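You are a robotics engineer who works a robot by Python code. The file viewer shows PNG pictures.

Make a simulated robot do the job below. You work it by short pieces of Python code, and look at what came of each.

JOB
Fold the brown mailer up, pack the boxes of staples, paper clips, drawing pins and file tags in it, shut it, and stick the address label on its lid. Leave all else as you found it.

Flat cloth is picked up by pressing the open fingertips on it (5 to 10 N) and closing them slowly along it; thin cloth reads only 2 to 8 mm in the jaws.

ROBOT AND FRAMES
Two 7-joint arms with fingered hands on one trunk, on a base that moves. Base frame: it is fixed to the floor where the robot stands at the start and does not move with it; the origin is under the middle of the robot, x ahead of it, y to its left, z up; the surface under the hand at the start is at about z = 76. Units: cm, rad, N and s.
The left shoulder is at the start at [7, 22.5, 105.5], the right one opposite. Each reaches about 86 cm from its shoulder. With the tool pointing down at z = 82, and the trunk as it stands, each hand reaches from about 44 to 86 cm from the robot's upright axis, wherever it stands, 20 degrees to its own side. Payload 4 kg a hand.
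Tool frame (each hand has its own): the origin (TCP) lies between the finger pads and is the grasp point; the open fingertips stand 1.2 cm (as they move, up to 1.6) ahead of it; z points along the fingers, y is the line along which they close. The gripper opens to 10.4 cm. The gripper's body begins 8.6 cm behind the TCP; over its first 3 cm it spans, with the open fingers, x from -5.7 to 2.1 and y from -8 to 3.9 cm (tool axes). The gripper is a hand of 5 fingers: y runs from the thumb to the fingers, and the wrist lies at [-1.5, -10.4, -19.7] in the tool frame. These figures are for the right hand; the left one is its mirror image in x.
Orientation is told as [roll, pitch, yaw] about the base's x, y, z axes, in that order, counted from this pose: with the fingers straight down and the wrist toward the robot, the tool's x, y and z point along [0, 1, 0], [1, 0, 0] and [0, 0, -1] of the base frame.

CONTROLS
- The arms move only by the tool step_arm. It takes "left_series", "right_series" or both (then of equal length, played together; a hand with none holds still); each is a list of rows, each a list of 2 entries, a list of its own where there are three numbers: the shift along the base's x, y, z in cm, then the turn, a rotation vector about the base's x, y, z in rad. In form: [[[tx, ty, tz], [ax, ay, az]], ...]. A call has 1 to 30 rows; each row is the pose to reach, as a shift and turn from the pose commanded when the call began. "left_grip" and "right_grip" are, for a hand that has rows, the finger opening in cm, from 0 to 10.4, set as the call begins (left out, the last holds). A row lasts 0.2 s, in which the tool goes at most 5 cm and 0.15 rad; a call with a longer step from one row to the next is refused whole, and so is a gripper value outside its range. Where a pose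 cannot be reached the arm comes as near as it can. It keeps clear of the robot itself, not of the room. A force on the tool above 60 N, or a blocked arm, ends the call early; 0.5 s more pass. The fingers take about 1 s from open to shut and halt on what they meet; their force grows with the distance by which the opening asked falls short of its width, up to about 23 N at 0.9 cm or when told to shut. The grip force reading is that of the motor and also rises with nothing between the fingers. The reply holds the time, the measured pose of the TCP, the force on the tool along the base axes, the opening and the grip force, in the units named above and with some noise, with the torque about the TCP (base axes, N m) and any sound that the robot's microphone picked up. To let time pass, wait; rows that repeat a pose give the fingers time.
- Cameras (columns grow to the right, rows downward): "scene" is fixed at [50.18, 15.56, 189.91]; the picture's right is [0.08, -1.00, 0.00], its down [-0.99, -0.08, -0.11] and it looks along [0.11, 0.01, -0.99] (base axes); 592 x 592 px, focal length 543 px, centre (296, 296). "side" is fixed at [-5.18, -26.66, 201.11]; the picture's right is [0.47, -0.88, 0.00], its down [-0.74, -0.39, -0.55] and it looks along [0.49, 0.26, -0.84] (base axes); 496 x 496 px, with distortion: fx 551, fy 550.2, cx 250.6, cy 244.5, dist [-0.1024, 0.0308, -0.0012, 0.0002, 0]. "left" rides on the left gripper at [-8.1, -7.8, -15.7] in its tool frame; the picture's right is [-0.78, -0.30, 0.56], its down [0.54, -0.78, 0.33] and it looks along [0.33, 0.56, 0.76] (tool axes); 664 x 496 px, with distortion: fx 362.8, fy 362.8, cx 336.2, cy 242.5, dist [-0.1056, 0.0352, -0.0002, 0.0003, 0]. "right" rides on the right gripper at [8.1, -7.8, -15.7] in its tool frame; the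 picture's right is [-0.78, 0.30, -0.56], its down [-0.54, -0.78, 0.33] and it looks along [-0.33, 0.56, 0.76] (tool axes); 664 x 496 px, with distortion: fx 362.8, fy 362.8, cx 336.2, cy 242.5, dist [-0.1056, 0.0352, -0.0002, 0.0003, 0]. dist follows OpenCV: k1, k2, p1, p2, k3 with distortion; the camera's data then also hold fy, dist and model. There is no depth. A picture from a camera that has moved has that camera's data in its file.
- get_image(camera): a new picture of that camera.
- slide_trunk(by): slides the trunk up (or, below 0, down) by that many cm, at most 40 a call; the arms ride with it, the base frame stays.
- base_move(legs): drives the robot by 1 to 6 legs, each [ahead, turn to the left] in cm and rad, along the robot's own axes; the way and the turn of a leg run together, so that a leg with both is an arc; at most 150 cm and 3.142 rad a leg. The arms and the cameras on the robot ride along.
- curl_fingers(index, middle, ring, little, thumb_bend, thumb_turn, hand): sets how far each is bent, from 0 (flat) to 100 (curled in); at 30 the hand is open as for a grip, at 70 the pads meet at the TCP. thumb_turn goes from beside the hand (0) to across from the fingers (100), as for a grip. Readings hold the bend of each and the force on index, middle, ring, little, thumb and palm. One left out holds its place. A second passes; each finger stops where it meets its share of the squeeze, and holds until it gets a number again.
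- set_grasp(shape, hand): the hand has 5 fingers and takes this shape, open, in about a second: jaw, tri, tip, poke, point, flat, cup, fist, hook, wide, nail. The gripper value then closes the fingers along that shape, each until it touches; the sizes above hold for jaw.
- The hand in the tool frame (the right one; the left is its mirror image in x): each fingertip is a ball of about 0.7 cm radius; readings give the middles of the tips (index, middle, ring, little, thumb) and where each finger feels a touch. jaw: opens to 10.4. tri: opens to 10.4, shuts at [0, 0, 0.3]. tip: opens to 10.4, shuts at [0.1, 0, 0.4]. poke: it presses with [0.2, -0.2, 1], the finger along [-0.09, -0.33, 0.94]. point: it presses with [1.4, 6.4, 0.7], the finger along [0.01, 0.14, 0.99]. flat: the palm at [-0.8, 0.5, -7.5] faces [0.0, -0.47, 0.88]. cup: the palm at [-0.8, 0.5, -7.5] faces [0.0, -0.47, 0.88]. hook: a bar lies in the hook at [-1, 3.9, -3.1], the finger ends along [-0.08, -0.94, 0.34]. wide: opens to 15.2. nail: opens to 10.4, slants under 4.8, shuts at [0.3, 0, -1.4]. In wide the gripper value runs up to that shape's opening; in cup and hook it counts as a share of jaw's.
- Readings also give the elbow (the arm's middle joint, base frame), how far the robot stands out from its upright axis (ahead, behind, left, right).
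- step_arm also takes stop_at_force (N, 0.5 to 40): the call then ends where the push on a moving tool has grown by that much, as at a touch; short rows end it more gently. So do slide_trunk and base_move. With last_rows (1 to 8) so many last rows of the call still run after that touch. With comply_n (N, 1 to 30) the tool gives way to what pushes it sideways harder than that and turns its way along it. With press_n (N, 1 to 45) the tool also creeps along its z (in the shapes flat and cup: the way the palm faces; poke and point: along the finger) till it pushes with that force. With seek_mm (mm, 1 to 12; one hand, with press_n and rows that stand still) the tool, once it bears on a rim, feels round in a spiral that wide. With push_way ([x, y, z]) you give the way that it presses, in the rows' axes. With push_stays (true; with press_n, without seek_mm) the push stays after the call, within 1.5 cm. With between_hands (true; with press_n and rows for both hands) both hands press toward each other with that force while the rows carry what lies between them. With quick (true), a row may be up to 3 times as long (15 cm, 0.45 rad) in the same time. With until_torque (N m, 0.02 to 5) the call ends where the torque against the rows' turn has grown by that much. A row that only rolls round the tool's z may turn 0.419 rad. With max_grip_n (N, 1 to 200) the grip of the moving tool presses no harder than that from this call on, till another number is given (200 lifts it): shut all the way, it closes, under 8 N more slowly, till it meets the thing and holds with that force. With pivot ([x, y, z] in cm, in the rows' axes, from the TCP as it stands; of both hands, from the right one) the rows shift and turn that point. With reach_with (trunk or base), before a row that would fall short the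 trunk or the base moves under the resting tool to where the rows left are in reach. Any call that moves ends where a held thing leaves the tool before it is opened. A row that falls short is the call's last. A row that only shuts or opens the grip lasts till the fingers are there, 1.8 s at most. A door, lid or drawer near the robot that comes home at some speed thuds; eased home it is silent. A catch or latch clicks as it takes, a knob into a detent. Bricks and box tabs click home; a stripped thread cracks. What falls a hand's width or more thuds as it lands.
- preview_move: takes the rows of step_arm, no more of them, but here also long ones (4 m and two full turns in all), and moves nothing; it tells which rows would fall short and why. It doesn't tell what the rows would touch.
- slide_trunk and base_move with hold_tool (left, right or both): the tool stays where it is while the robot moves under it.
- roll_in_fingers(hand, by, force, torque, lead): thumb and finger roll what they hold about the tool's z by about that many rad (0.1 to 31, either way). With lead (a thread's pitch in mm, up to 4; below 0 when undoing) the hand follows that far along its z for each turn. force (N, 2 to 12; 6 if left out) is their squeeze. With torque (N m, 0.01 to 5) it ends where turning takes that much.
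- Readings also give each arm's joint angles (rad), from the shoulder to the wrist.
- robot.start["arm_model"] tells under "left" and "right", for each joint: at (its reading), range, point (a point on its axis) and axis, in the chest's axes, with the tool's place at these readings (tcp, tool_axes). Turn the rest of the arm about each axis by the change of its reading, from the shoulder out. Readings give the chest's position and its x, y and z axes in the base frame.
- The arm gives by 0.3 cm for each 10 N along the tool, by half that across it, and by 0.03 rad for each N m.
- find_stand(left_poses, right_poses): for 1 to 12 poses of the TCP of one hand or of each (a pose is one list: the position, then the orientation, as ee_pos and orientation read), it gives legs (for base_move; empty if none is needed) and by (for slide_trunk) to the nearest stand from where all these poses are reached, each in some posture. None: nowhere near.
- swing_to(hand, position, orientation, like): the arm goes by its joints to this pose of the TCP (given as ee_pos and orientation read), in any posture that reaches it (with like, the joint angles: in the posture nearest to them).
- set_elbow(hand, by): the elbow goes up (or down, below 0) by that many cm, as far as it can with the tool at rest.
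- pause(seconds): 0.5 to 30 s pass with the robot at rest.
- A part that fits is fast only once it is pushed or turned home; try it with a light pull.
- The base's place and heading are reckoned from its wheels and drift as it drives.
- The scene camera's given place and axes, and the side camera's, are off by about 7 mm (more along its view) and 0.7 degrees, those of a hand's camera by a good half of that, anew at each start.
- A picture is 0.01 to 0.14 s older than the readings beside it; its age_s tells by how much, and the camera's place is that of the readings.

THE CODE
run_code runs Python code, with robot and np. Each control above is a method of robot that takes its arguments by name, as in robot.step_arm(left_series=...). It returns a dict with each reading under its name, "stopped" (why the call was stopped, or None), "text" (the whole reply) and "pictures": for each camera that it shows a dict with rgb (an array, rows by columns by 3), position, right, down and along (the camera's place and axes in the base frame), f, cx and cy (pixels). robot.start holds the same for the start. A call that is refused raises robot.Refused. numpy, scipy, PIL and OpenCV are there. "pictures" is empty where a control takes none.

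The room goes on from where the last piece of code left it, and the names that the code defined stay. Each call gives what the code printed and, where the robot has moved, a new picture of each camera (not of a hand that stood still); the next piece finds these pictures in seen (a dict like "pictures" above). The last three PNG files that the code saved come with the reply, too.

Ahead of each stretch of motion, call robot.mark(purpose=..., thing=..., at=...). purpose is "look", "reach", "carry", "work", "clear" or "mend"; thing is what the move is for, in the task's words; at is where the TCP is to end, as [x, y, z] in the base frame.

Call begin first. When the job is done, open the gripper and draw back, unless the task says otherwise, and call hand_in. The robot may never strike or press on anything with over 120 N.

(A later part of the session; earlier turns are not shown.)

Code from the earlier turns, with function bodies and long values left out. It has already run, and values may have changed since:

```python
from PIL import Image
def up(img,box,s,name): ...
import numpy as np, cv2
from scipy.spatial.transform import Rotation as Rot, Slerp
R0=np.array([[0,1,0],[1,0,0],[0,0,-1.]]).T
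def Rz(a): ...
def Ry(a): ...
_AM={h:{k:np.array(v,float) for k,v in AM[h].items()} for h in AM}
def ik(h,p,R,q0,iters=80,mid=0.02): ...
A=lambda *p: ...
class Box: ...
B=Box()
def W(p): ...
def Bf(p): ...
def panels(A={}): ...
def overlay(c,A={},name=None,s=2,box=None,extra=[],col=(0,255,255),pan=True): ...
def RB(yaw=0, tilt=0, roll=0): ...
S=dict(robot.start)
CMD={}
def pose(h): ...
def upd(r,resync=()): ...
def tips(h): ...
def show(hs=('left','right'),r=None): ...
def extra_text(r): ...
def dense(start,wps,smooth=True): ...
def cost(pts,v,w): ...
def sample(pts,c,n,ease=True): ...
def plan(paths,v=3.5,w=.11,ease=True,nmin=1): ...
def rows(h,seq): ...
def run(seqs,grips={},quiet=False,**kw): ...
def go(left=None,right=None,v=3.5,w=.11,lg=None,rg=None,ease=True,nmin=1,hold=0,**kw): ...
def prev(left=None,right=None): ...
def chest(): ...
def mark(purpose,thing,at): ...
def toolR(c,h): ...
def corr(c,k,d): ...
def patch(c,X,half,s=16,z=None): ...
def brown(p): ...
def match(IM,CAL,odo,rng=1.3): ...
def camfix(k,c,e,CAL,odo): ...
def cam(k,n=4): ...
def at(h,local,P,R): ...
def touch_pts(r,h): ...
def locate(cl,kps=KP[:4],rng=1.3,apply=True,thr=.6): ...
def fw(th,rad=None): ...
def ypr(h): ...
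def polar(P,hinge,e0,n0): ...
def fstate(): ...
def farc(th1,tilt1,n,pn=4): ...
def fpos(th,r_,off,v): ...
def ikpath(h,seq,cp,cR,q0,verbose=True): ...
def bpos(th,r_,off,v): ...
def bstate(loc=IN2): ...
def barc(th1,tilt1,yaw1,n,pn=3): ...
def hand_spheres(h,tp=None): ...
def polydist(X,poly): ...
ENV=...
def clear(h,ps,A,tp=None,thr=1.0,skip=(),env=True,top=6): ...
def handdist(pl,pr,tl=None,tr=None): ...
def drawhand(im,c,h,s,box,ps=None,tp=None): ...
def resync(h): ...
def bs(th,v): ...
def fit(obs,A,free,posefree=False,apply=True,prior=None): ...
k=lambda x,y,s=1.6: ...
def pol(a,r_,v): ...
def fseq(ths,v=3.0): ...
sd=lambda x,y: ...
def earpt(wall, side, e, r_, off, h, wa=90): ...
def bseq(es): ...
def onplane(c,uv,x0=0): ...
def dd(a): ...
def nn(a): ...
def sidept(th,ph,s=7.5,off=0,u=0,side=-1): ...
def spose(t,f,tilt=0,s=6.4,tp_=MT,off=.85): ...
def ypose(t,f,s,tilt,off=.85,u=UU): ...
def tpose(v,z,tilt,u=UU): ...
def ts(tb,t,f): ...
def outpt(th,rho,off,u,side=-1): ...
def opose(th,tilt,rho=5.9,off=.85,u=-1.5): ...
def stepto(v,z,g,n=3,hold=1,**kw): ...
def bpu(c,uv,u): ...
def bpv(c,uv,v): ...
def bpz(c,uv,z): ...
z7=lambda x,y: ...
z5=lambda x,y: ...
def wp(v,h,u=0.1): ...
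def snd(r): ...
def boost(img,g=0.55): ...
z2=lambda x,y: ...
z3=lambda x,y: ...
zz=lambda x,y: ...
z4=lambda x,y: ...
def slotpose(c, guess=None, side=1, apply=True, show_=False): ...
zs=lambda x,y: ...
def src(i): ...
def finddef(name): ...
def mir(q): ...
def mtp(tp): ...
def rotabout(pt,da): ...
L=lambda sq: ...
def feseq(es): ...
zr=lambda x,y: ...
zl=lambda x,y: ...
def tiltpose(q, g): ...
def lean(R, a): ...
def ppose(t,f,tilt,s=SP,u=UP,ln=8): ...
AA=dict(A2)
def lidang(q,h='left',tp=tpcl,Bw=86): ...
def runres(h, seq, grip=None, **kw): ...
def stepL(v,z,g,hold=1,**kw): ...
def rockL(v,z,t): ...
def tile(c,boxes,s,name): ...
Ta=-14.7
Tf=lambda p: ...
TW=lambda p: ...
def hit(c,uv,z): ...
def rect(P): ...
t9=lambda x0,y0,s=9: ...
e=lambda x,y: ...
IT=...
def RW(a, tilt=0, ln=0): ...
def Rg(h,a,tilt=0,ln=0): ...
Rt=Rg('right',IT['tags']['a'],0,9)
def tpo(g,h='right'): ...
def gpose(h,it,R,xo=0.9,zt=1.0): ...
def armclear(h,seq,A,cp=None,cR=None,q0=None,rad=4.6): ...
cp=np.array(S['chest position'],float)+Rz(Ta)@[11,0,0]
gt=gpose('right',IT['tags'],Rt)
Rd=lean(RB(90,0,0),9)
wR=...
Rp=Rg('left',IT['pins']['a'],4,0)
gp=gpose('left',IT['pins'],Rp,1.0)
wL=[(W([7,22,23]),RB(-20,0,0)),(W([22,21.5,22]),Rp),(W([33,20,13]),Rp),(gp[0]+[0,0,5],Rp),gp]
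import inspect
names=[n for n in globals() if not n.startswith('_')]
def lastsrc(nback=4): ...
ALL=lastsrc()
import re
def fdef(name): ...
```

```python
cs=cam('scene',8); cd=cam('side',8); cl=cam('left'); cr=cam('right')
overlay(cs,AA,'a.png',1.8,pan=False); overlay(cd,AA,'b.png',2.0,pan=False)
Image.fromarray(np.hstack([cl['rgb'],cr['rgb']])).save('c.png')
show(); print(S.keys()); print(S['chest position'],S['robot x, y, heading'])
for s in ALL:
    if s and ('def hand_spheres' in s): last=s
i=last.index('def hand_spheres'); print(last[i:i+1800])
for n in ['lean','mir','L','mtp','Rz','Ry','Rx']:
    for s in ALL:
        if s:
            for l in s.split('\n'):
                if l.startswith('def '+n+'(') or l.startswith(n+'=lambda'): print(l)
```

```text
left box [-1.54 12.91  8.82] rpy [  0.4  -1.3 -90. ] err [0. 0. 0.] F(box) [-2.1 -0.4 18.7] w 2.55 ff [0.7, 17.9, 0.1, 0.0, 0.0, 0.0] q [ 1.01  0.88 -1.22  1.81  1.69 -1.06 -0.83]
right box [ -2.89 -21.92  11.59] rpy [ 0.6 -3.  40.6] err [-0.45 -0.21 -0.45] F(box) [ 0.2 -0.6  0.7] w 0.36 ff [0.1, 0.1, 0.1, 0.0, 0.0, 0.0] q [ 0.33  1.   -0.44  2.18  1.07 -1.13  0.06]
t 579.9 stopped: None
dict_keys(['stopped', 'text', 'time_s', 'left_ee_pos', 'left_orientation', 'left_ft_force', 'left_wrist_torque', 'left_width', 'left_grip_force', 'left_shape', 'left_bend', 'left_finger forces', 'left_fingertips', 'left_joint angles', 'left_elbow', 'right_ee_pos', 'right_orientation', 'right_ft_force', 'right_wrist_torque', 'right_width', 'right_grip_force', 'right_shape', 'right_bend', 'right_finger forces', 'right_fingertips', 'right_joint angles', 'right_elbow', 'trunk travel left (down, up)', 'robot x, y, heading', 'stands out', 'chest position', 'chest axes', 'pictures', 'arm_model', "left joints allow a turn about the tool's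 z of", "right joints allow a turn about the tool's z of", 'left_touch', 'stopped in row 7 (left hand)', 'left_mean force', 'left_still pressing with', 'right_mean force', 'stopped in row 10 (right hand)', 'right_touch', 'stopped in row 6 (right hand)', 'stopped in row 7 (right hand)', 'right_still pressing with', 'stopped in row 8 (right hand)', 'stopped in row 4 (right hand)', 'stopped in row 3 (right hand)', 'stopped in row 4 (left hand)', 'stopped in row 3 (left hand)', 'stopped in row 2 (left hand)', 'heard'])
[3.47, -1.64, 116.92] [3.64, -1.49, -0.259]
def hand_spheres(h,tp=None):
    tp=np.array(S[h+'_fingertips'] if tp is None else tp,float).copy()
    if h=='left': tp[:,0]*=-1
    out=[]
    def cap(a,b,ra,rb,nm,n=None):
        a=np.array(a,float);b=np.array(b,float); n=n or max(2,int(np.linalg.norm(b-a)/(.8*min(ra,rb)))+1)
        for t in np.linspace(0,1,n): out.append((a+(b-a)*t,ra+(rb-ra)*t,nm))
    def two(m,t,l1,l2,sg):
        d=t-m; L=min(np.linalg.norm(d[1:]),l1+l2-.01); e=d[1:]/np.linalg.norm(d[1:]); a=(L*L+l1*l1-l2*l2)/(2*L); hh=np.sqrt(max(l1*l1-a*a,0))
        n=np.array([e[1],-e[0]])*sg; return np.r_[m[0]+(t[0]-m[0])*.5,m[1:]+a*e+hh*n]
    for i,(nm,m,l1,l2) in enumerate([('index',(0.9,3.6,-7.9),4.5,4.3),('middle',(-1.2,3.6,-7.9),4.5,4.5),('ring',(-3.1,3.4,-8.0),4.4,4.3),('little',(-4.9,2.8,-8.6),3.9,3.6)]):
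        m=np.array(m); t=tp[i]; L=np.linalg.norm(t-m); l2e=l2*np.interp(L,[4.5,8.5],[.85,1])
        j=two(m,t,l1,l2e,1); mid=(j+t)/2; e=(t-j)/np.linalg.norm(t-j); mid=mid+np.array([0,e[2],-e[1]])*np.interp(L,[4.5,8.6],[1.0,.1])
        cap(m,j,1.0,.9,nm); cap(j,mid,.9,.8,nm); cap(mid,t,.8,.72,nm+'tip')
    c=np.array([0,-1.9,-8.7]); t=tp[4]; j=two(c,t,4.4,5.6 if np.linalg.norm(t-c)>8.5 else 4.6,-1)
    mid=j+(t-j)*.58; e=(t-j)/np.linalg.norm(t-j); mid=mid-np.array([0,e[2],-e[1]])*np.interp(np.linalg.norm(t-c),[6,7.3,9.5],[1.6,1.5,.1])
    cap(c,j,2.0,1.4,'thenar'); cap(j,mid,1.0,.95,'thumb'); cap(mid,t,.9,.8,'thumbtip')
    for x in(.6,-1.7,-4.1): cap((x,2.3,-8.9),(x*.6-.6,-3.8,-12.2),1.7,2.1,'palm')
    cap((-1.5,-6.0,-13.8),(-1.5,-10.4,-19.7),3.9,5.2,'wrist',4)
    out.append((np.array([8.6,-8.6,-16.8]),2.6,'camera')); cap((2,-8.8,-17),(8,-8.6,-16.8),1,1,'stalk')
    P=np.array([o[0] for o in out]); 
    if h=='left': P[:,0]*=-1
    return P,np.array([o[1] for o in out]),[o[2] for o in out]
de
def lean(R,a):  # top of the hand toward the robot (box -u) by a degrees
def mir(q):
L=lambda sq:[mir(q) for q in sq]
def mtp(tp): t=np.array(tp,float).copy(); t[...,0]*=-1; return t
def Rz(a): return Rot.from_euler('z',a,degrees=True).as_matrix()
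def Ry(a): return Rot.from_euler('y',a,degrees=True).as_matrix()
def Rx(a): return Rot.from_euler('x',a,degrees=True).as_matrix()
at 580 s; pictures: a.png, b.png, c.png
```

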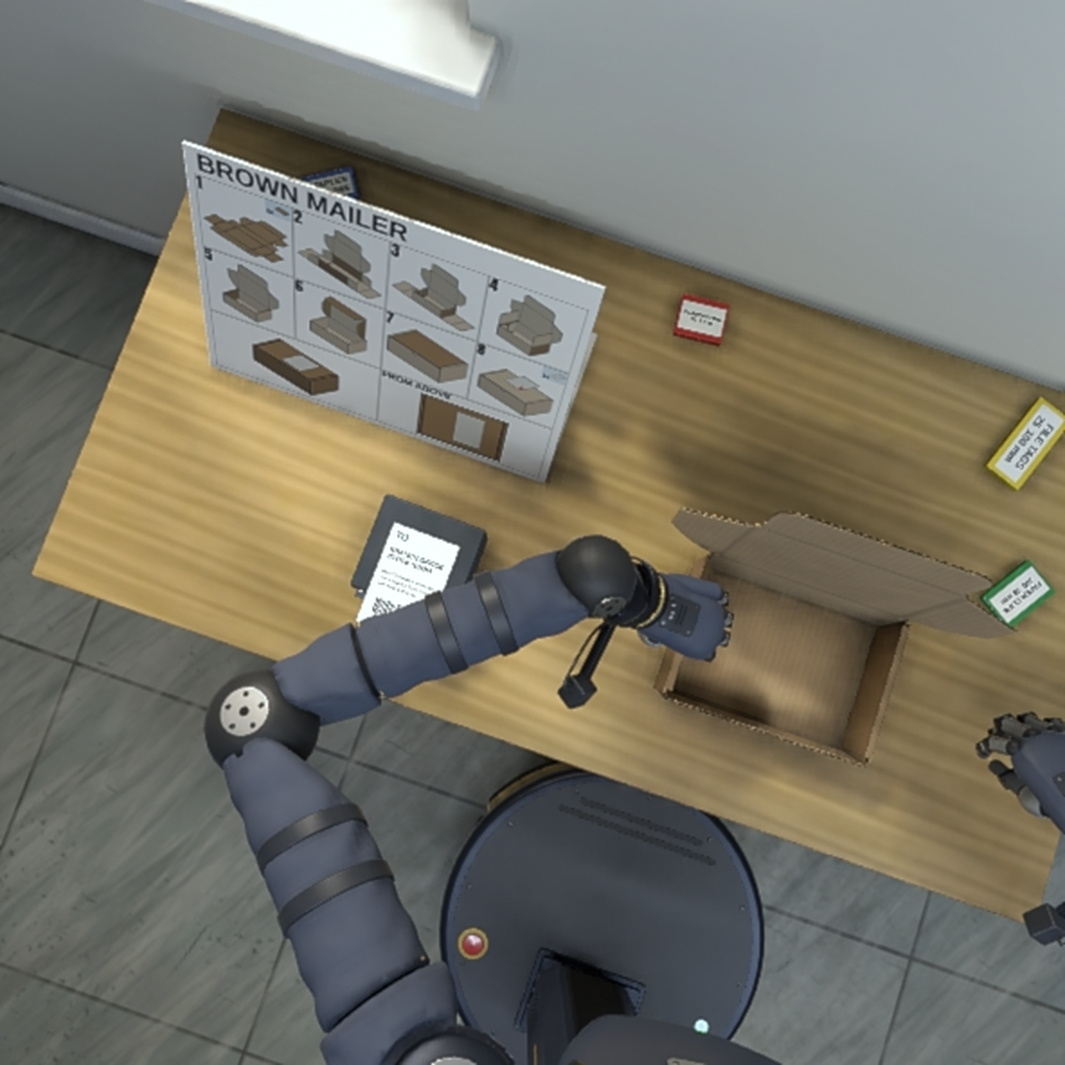

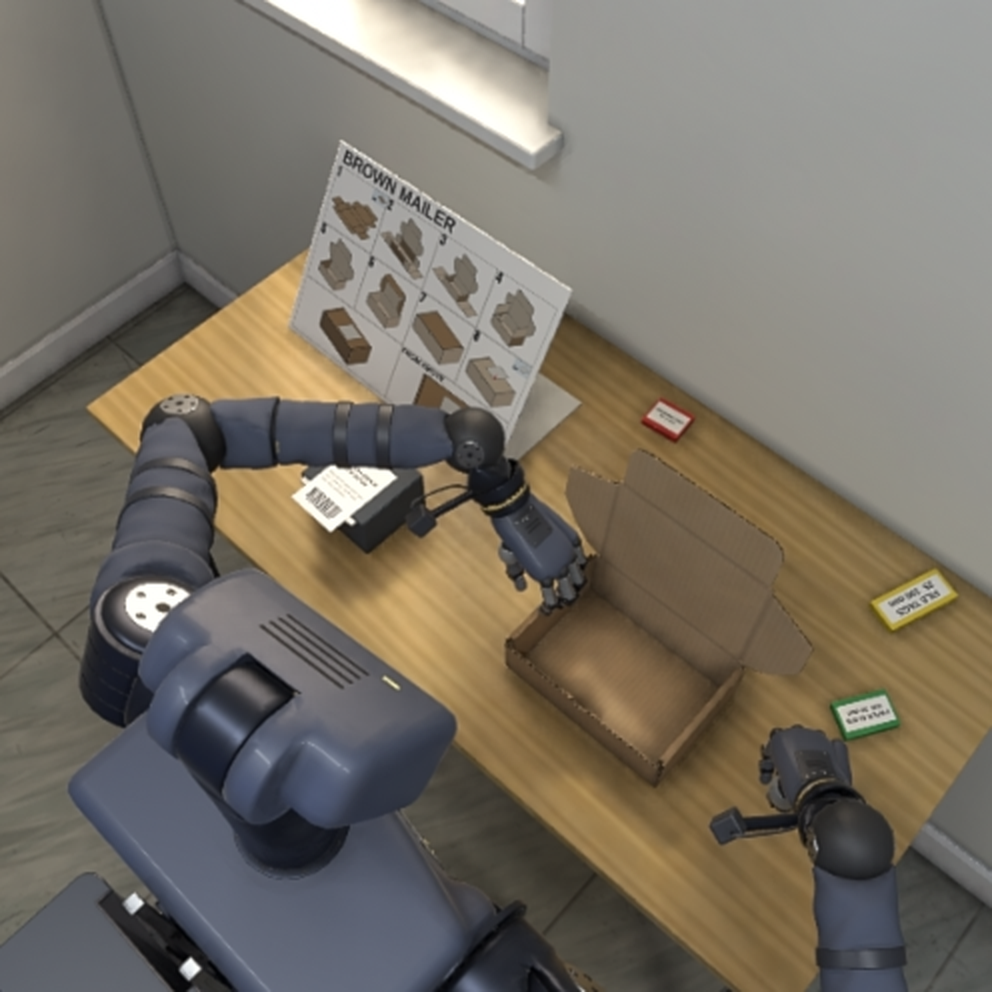

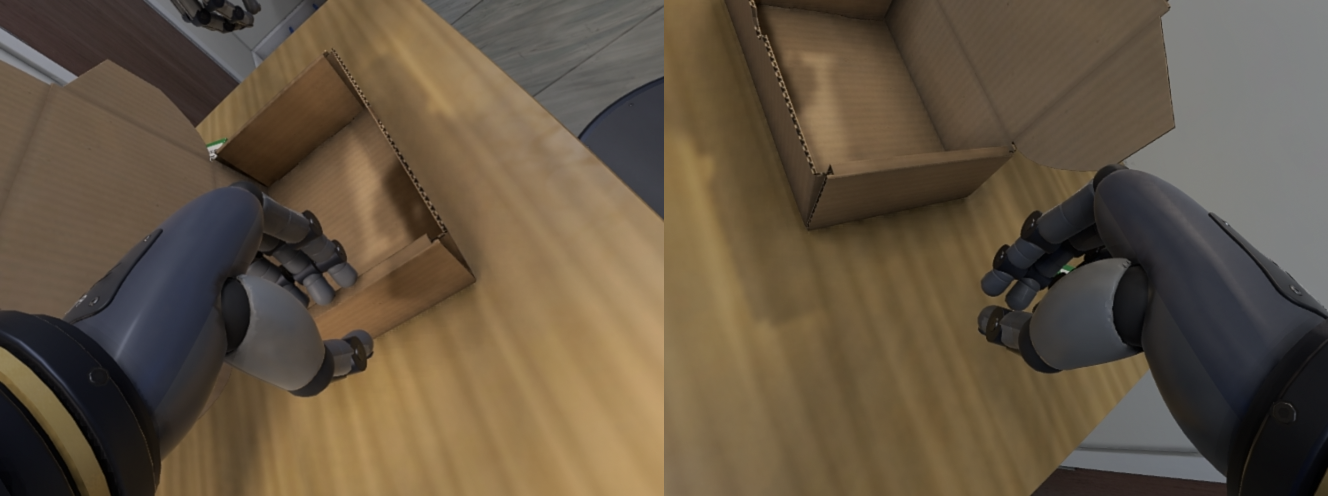

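```python
resync('left'); resync('right')
l0=CMD['left']; r0=CMD['right']
fw=Rz(Ta)@np.array([11,0,0.])
wl=[(pose('left')[0]+[0,0,3],l0[1]),(W([-3,16,17]),RB(-65,0,0)),(W([-3,22.5,22]),RB(-12,2,0))]
wr=[(W([0,-25,13]),RB(50,0,0)),(W([6,-29,14]),Rt)]
clear('left',dense(l0,wl)[30:],AA,tp=tpo(6.2,'left'),thr=3); clear('right',dense(r0,wr),AA,tp=tpo(6.4),thr=3)
ql=armclear('left',wl,AA); qr=armclear('right',wr,AA)
# ride with the base
clear('left',dense(wl[-1],[(wl[-1][0]+fw,wl[-1][1])]),AA,tp=tpo(6.2,'left'),thr=5); clear('right',dense(wr[-1],[(wr[-1][0]+fw,wr[-1][1])]),AA,tp=tpo(6.4),thr=5)
cp=np.array(S['chest position'],float)+fw
armclear('left',[(wl[-1][0]+fw,wl[-1][1])]+wL[1:],AA,cp,q0=ql); armclear('right',[(wr[-1][0]+fw,wr[-1][1])]+wR[1:],AA,cp,q0=qr)
print(S['stands out'])
```

```text
left [(2.9, 'indextip', 'Li', '@0'), (2.9, 'middletip', 'Li', '@0')]
right []
[-2. 13. 12.] err 0.0 mar 0.67 j4 reach 42.0 elb [-21.  46.  30.] fL 12.4
[-3. 16. 17.] err 0.0 mar 0.42 j4 reach 35.4 elb [-25.  50.  34.] fL 20.7
[-3. 22. 22.] err 0.0 mar 0.14 j4 reach 27.8 elb [-29.  53.  37.] tk 28.1
[  0. -25.  13.] err 0.0 mar 0.52 j4 reach 38.2 elb [-31. -51.  26.] fR 21.1
[  6. -29.  14.] err 0.0 mar 0.75 j6 reach 45.4 elb [-27. -50.  27.] fR 21.9
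left [(3.6, 'indextip', 'fL', '@89'), (4.7, 'index', 'fL', '@87')]
right []
[ 8. 23. 22.] err 0.0 mar 0.14 j4 reach 27.8 elb [-18.  53.  37.] tk 20.7
[22. 21. 22.] err 0.0 mar 0.59 j6 reach 40.2 elb [-8. 46. 35.] tk 12.9
[33. 20. 13.] err 0.0 mar 0.88 j6 reach 51.9 elb [-3. 40. 32.] board 8.1
[36. 19.  6.] err 0.0 mar 0.90 j2 reach 55.9 elb [-3. 36. 29.] board 5.8
[36. 19.  1.] err 0.0 mar 0.85 j2 reach 57.5 elb [-3. 35. 26.] fL 4.7
[ 17. -29.  14.] err 0.0 mar 0.77 j6 reach 45.4 elb [-16. -50.  28.] fR 20.8
[ 33. -20.   7.] err 0.0 mar 0.79 j4 reach 60.2 elb [ -3. -35.  27.] wall 9.5
[ 33. -20.   1.] err 0.0 mar 0.62 j4 reach 61.9 elb [ -3. -33.  25.] wall 9.5
[ 33. -20.   9.] err 0.0 mar 0.81 j6 reach 59.8 elb [ -2. -35.  28.] wall 9.5
[ 14. -28.  13.] err 0.0 mar 0.69 j4 reach 42.4 elb [-19. -51.  28.] fR 19.3
[  1. -20.  13.] err 0.0 mar 0.23 j4 reach 30.3 elb [-23. -53.  30.] fR 16.9
[-0. -5. 12.] err 0.0 mar 0.23 j4 reach 30.4 elb [-12. -43.  22.] tk 10.5
[ 1. -4.  1.] err 0.0 mar 0.44 j4 reach 36.1 elb [-15. -42.  19.] fR 5.7
[53.0, 27.0, 54.3, 58.0]
at 580 s; pictures: none, as the robot has not moved
```

```python
wl=[(pose('left')[0]+[0,0,3.5],l0[1]),(W([-2,17,17]),RB(-62,0,0)),(W([0,24,20.5]),RB(-8,3,0))]
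mark('clear','left side wall of the mailer',wl[0][0])
go(left=[wl[0]],v=2.5)
mark('reach','boxes of drawing pins and file tags',wl[-1][0]+fw)
r=go(left=wl[1:],right=wr,lg=6.4,rg=6.6,v=3.5,w=.13); show()
if not r['stopped']:
    r=upd(robot.base_move(legs=[[11,0]]),resync=('left','right')); print(r['text'][:300]); show(); print(S['robot x, y, heading'],S['chest position'])
cl=cam('left',6); cr=cam('right',6); cs=cam('scene')
def itpoly(it,h=1.8):
    P=np.array([[-1,-1],[1,-1],[1,1],[-1,1],[-1,-1]])*[it['w']/2,it['l']/2]
    return it['c']+np.c_[P,np.full(5,h)]@Rz(it['a']).T
EX=lambda:[itpoly(v) for v in IT.values()]
overlay(cl,AA,'a.png',1.6,extra=EX()+[np.array([TW([90,-38,76]),TW([90,84,76])])]); overlay(cr,AA,'b.png',1.6,extra=EX()); overlay(cs,AA,'c.png',1.8,extra=EX())
```

```text
> ["left joints allow a turn about the tool's z of: [2.618, -3.142]"]
  > ["left joints allow a turn about the tool's z of: [3.84, -1.92]", "right joints allow a turn about the tool's z of: [2.793, -2.443]"]
left box [-0.1  24.31 20.12] rpy [-0.5 -2.7 -7.9] err [-0.1   0.31 -0.38] F(box) [-0.2 -0.7 -0.6] w 6.21 ff [0.0, 0.0, 0.1, 0.0, 0.1, 0.1] q [ 1.13  1.24 -1.12  2.29  0.95 -1.25  0.94]
right box [  6.29 -28.99  13.99] rpy [-8.8  0.1 69.6] err [ 0.29  0.01 -0.01] F(box) [ 0.4 -0.3 -0.3] w 6.79 ff [0.0, 0.0, 0.0, 0.0, 0.0, 0.0] q [ 0.67  0.92 -0.5   1.7   1.45 -1.33 -0.84]
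t 583.7 stopped: None
time_s: 585.5
left_ee_pos: [66.68, 7.09, 96.51]
left_orientation: [-0.008, -0.047, -0.4]
left_ft_force: [-0.2, -0.7, -0.1]
left_wrist_torque: [-0.02, -0.06, 0.01]
left_width: 6.21
left_grip_force: 0.0
left_shape: jaw
left_bend: [45.0, 45.0, 45.0, 45.0, 47.0, 99.0]
left_finger forces: [0.0, 0.0, 0.0,
left box [10.74 24.4  20.23] rpy [-0.5 -2.7 -8. ] err [0. 0. 0.] F(box) [-0.  -0.7 -0.1] w 6.21 ff [0.0, 0.0, 0.0, 0.0, 0.0, 0.0] q [ 1.14  1.24 -1.12  2.28  0.95 -1.25  0.94]
right box [ 17.21 -29.05  14.07] rpy [-8.9  0.  69.5] err [0. 0. 0.] F(box) [-0.1 -0.7  0.7] w 6.79 ff [0.0, 0.0, 0.1, 0.0, 0.0, 0.0] q [ 0.67  0.92 -0.5   1.7   1.45 -1.33 -0.84]
t 585.5 stopped: None
[14.22, -4.35, -0.263] [14.03, -4.52, 116.49]
at 585 s; pictures: scene, right, left, side, a.png, b.png, c.png
```

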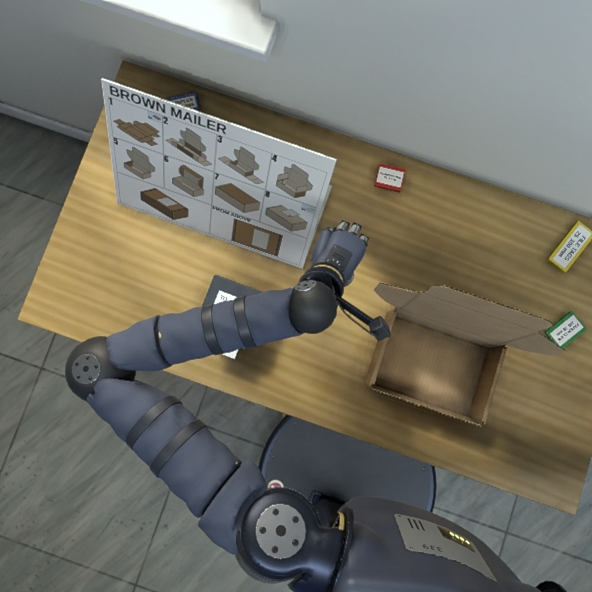

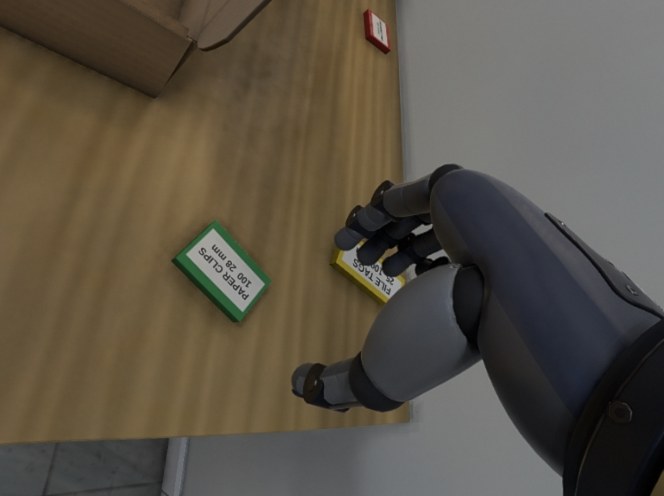

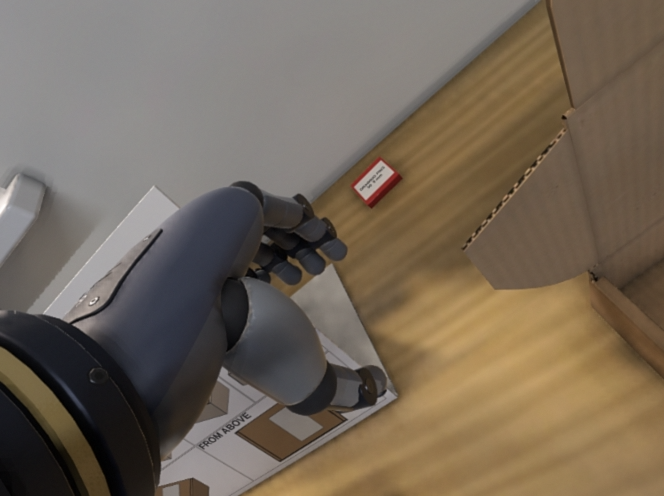

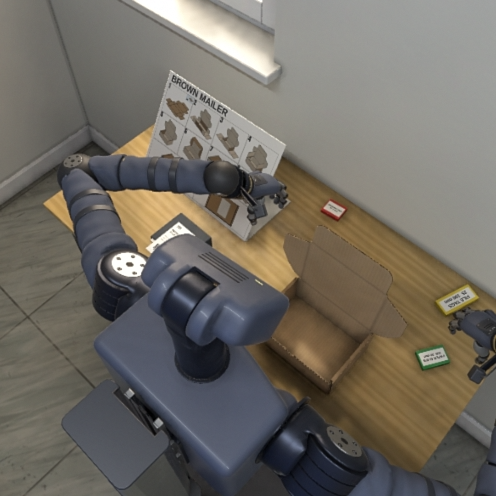

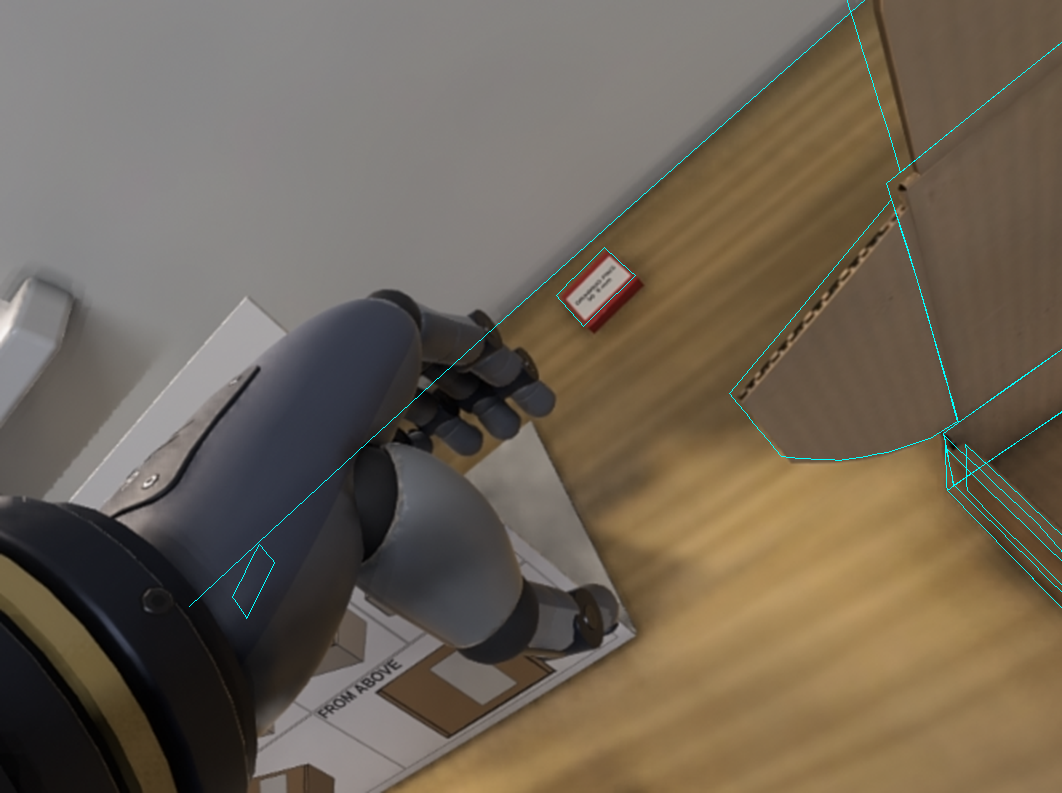

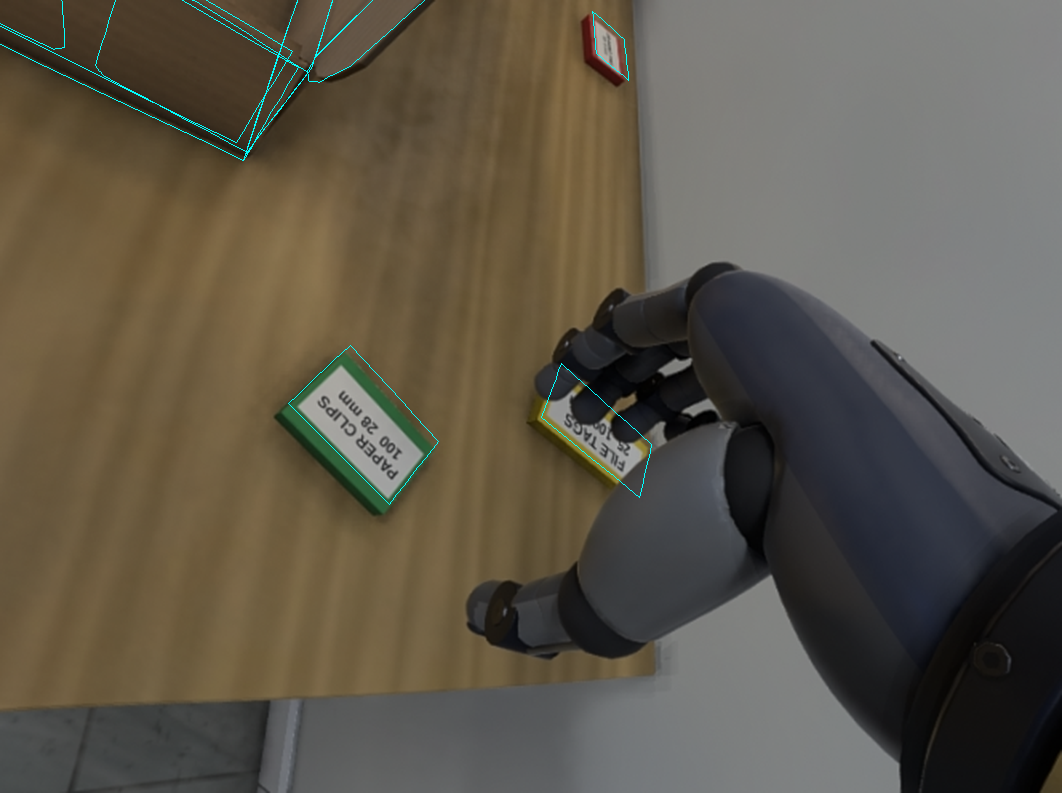

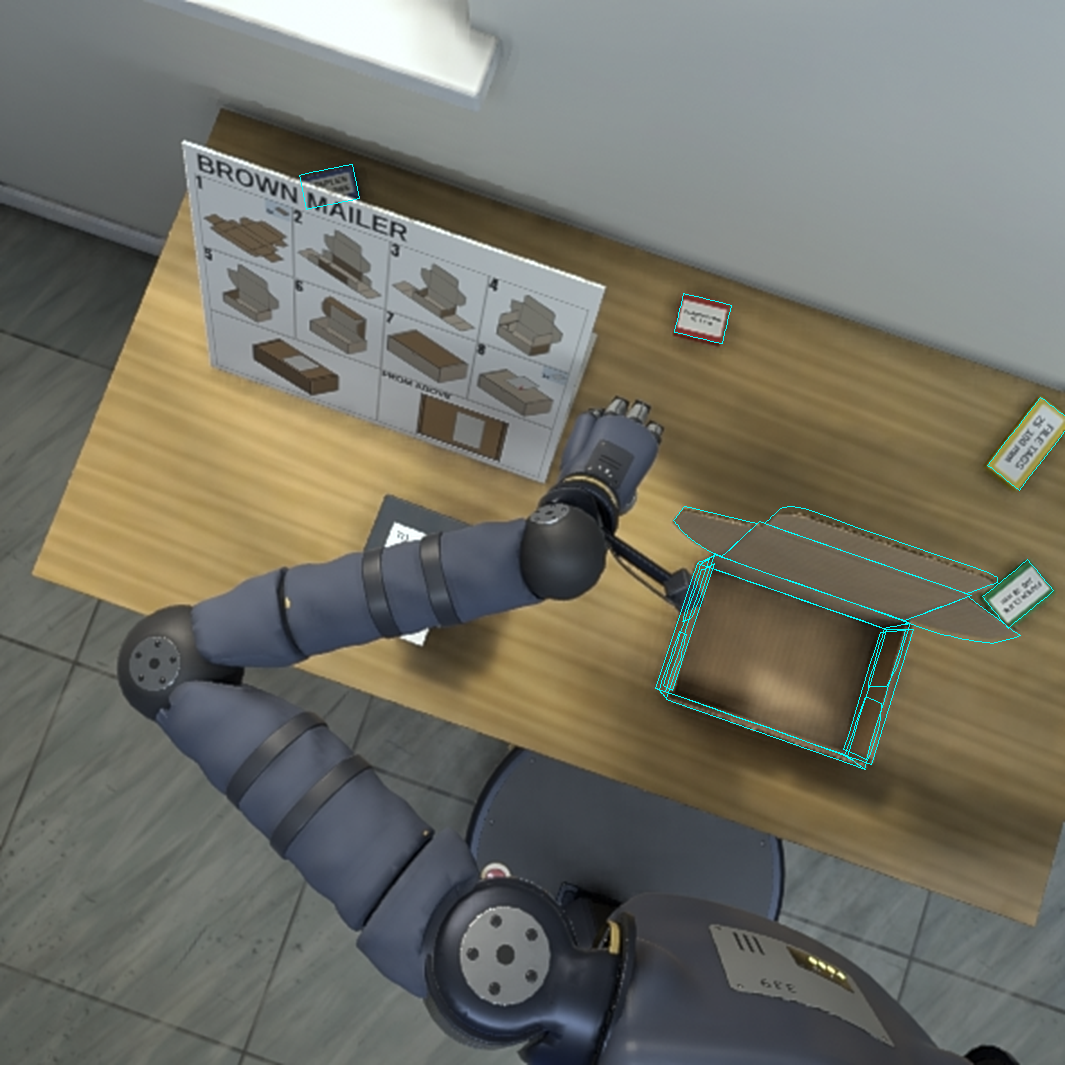

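```python
c0l,c0r=cl,cr
mark('reach','boxes of drawing pins and file tags',gt[0])
r=go(left=[(W([22,21.5,19]),Rp),(W([31,20,12]),Rp),(gp[0]+[0,0,6]+Rz(Ta)@[-1.3,0,0],Rp)],right=[(W([26,-25,11]),Rt),(gt[0]+[0,0,5.5],Rt)],v=3.2); show()
cl=cam('left',8); cr=cam('right',8)
overlay(cl,AA,'a.png',4,(280,130,540,330),extra=EX()+[np.array([TW([90,0,76]),TW([90,40,76])])]); overlay(cr,AA,'b.png',4,(220,170,480,400),extra=EX())
print(S['left_fingertips'],S['right_fingertips'])
```

```text
> ["left joints allow a turn about the tool's z of: [1.396, -1.396]", "right joints allow a turn about the tool's z of: [2.967, -0.349]"]
left box [34.19 19.56  7.09] rpy [-0.1 -3.9  5.2] err [-0.03  0.08 -0.19] F(box) [-0.2 -0.5 -0.5] w 6.21 ff [0.0, 0.0, 0.0, 0.1, 0.1, 0.0] q [ 1.13  0.54 -1.26  1.25  0.65 -1.03  0.92]
right box [ 33.09 -20.28   6.46] rpy [-8.9  0.  69.5] err [-0.04  0.12 -0.25] F(box) [-0.1  0.6 -1. ] w 6.79 ff [0.1, 0.0, 0.0, 0.0, 0.0, 0.0] q [ 1.02  0.38 -0.68  0.84  1.26 -1.21 -1.15]
t 588.4 stopped: None
[[-0.59, 3.83, 0.44], [1.1, 3.93, 0.41], [2.76, 3.97, 0.03], [4.3, 4.11, -1.15], [0.04, -4.03, 0.32]] [[0.54, 3.95, 0.41], [-1.1, 4.01, 0.41], [-2.84, 4.02, -0.01], [-4.28, 4.28, -1.19], [0.01, -4.22, 0.31]]
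at 588 s; pictures: scene, right, left, side, a.png, b.png
```

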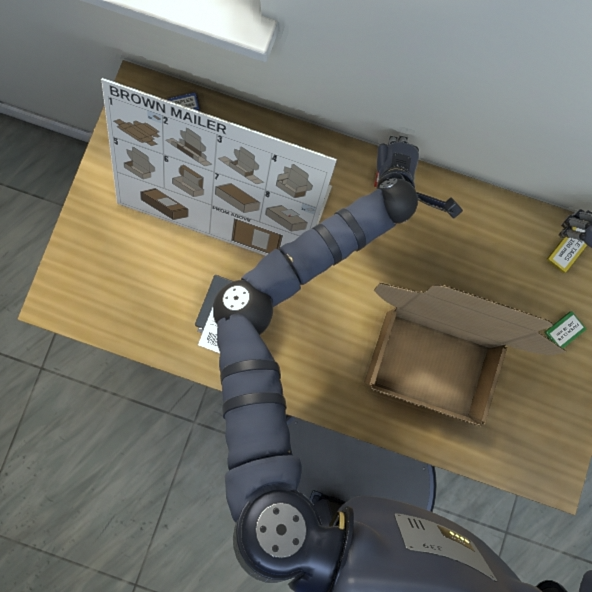

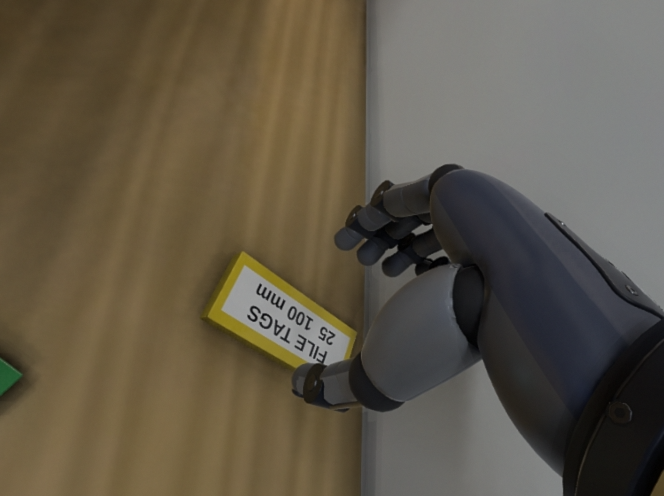

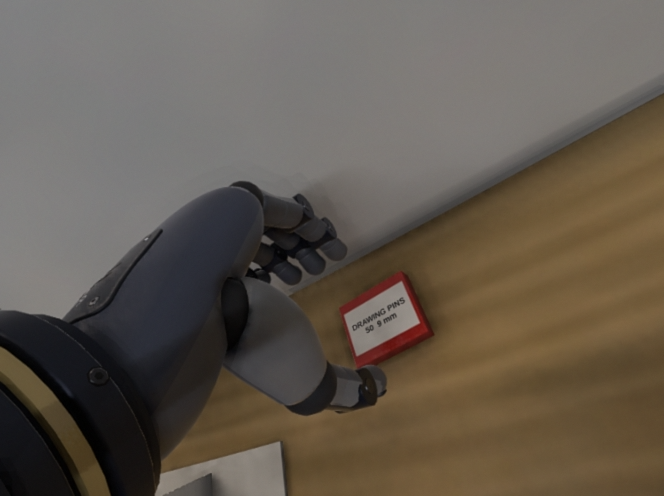

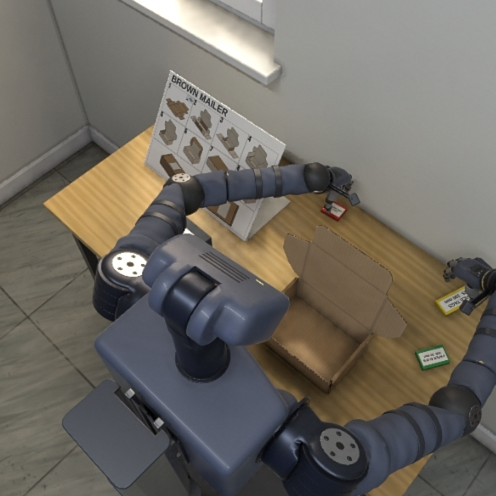

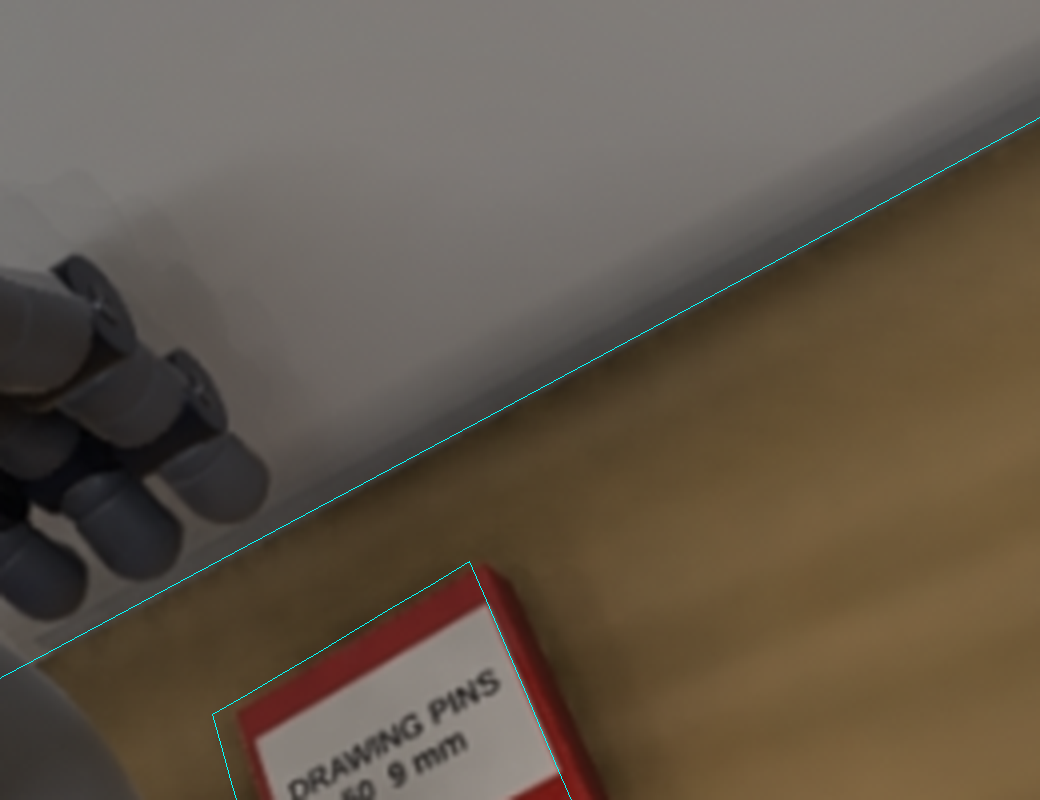

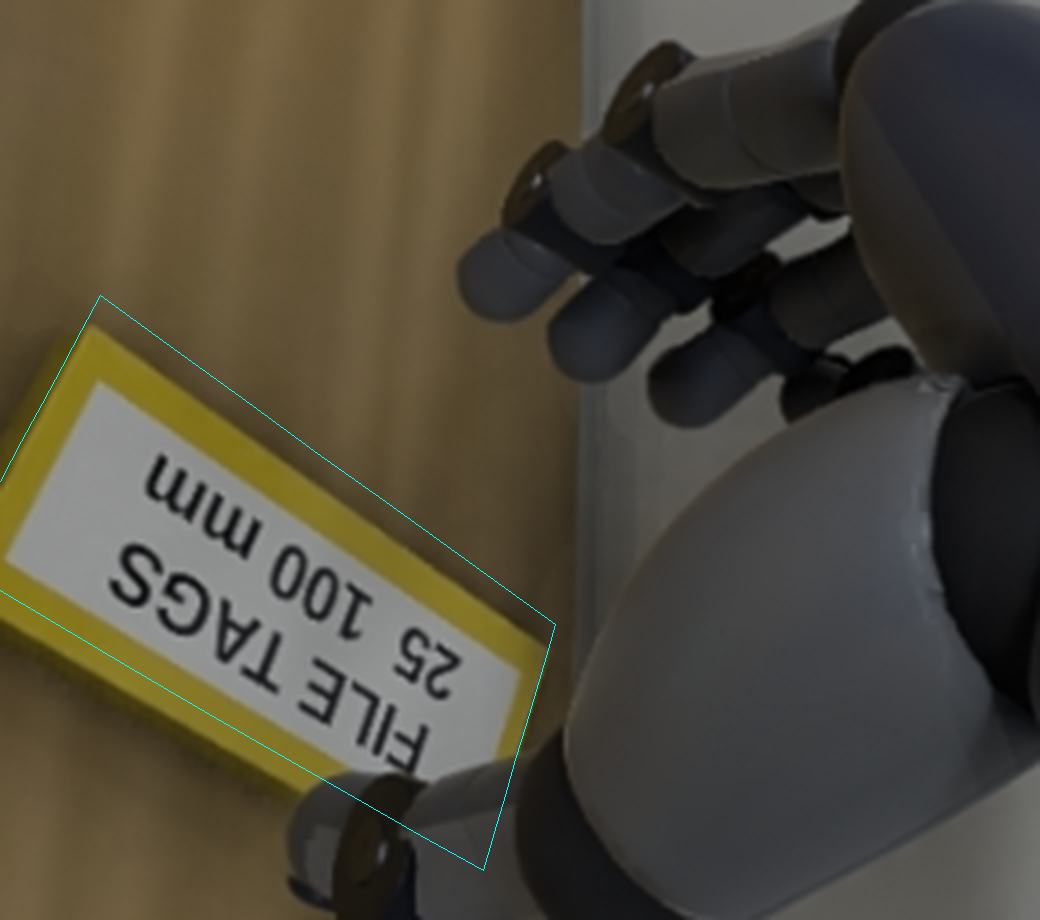

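```python
up(boost(cl['rgb'],0.7),(325,255,455,385),8,'a.png'); up(boost(cr['rgb'],0.7),(190,240,370,390),6,'b.png'); up(boost(c0r['rgb'],0.7),(160,210,290,340),8,'c.png')
```

```text
at 588 s; pictures: a.png, b.png, c.png
```

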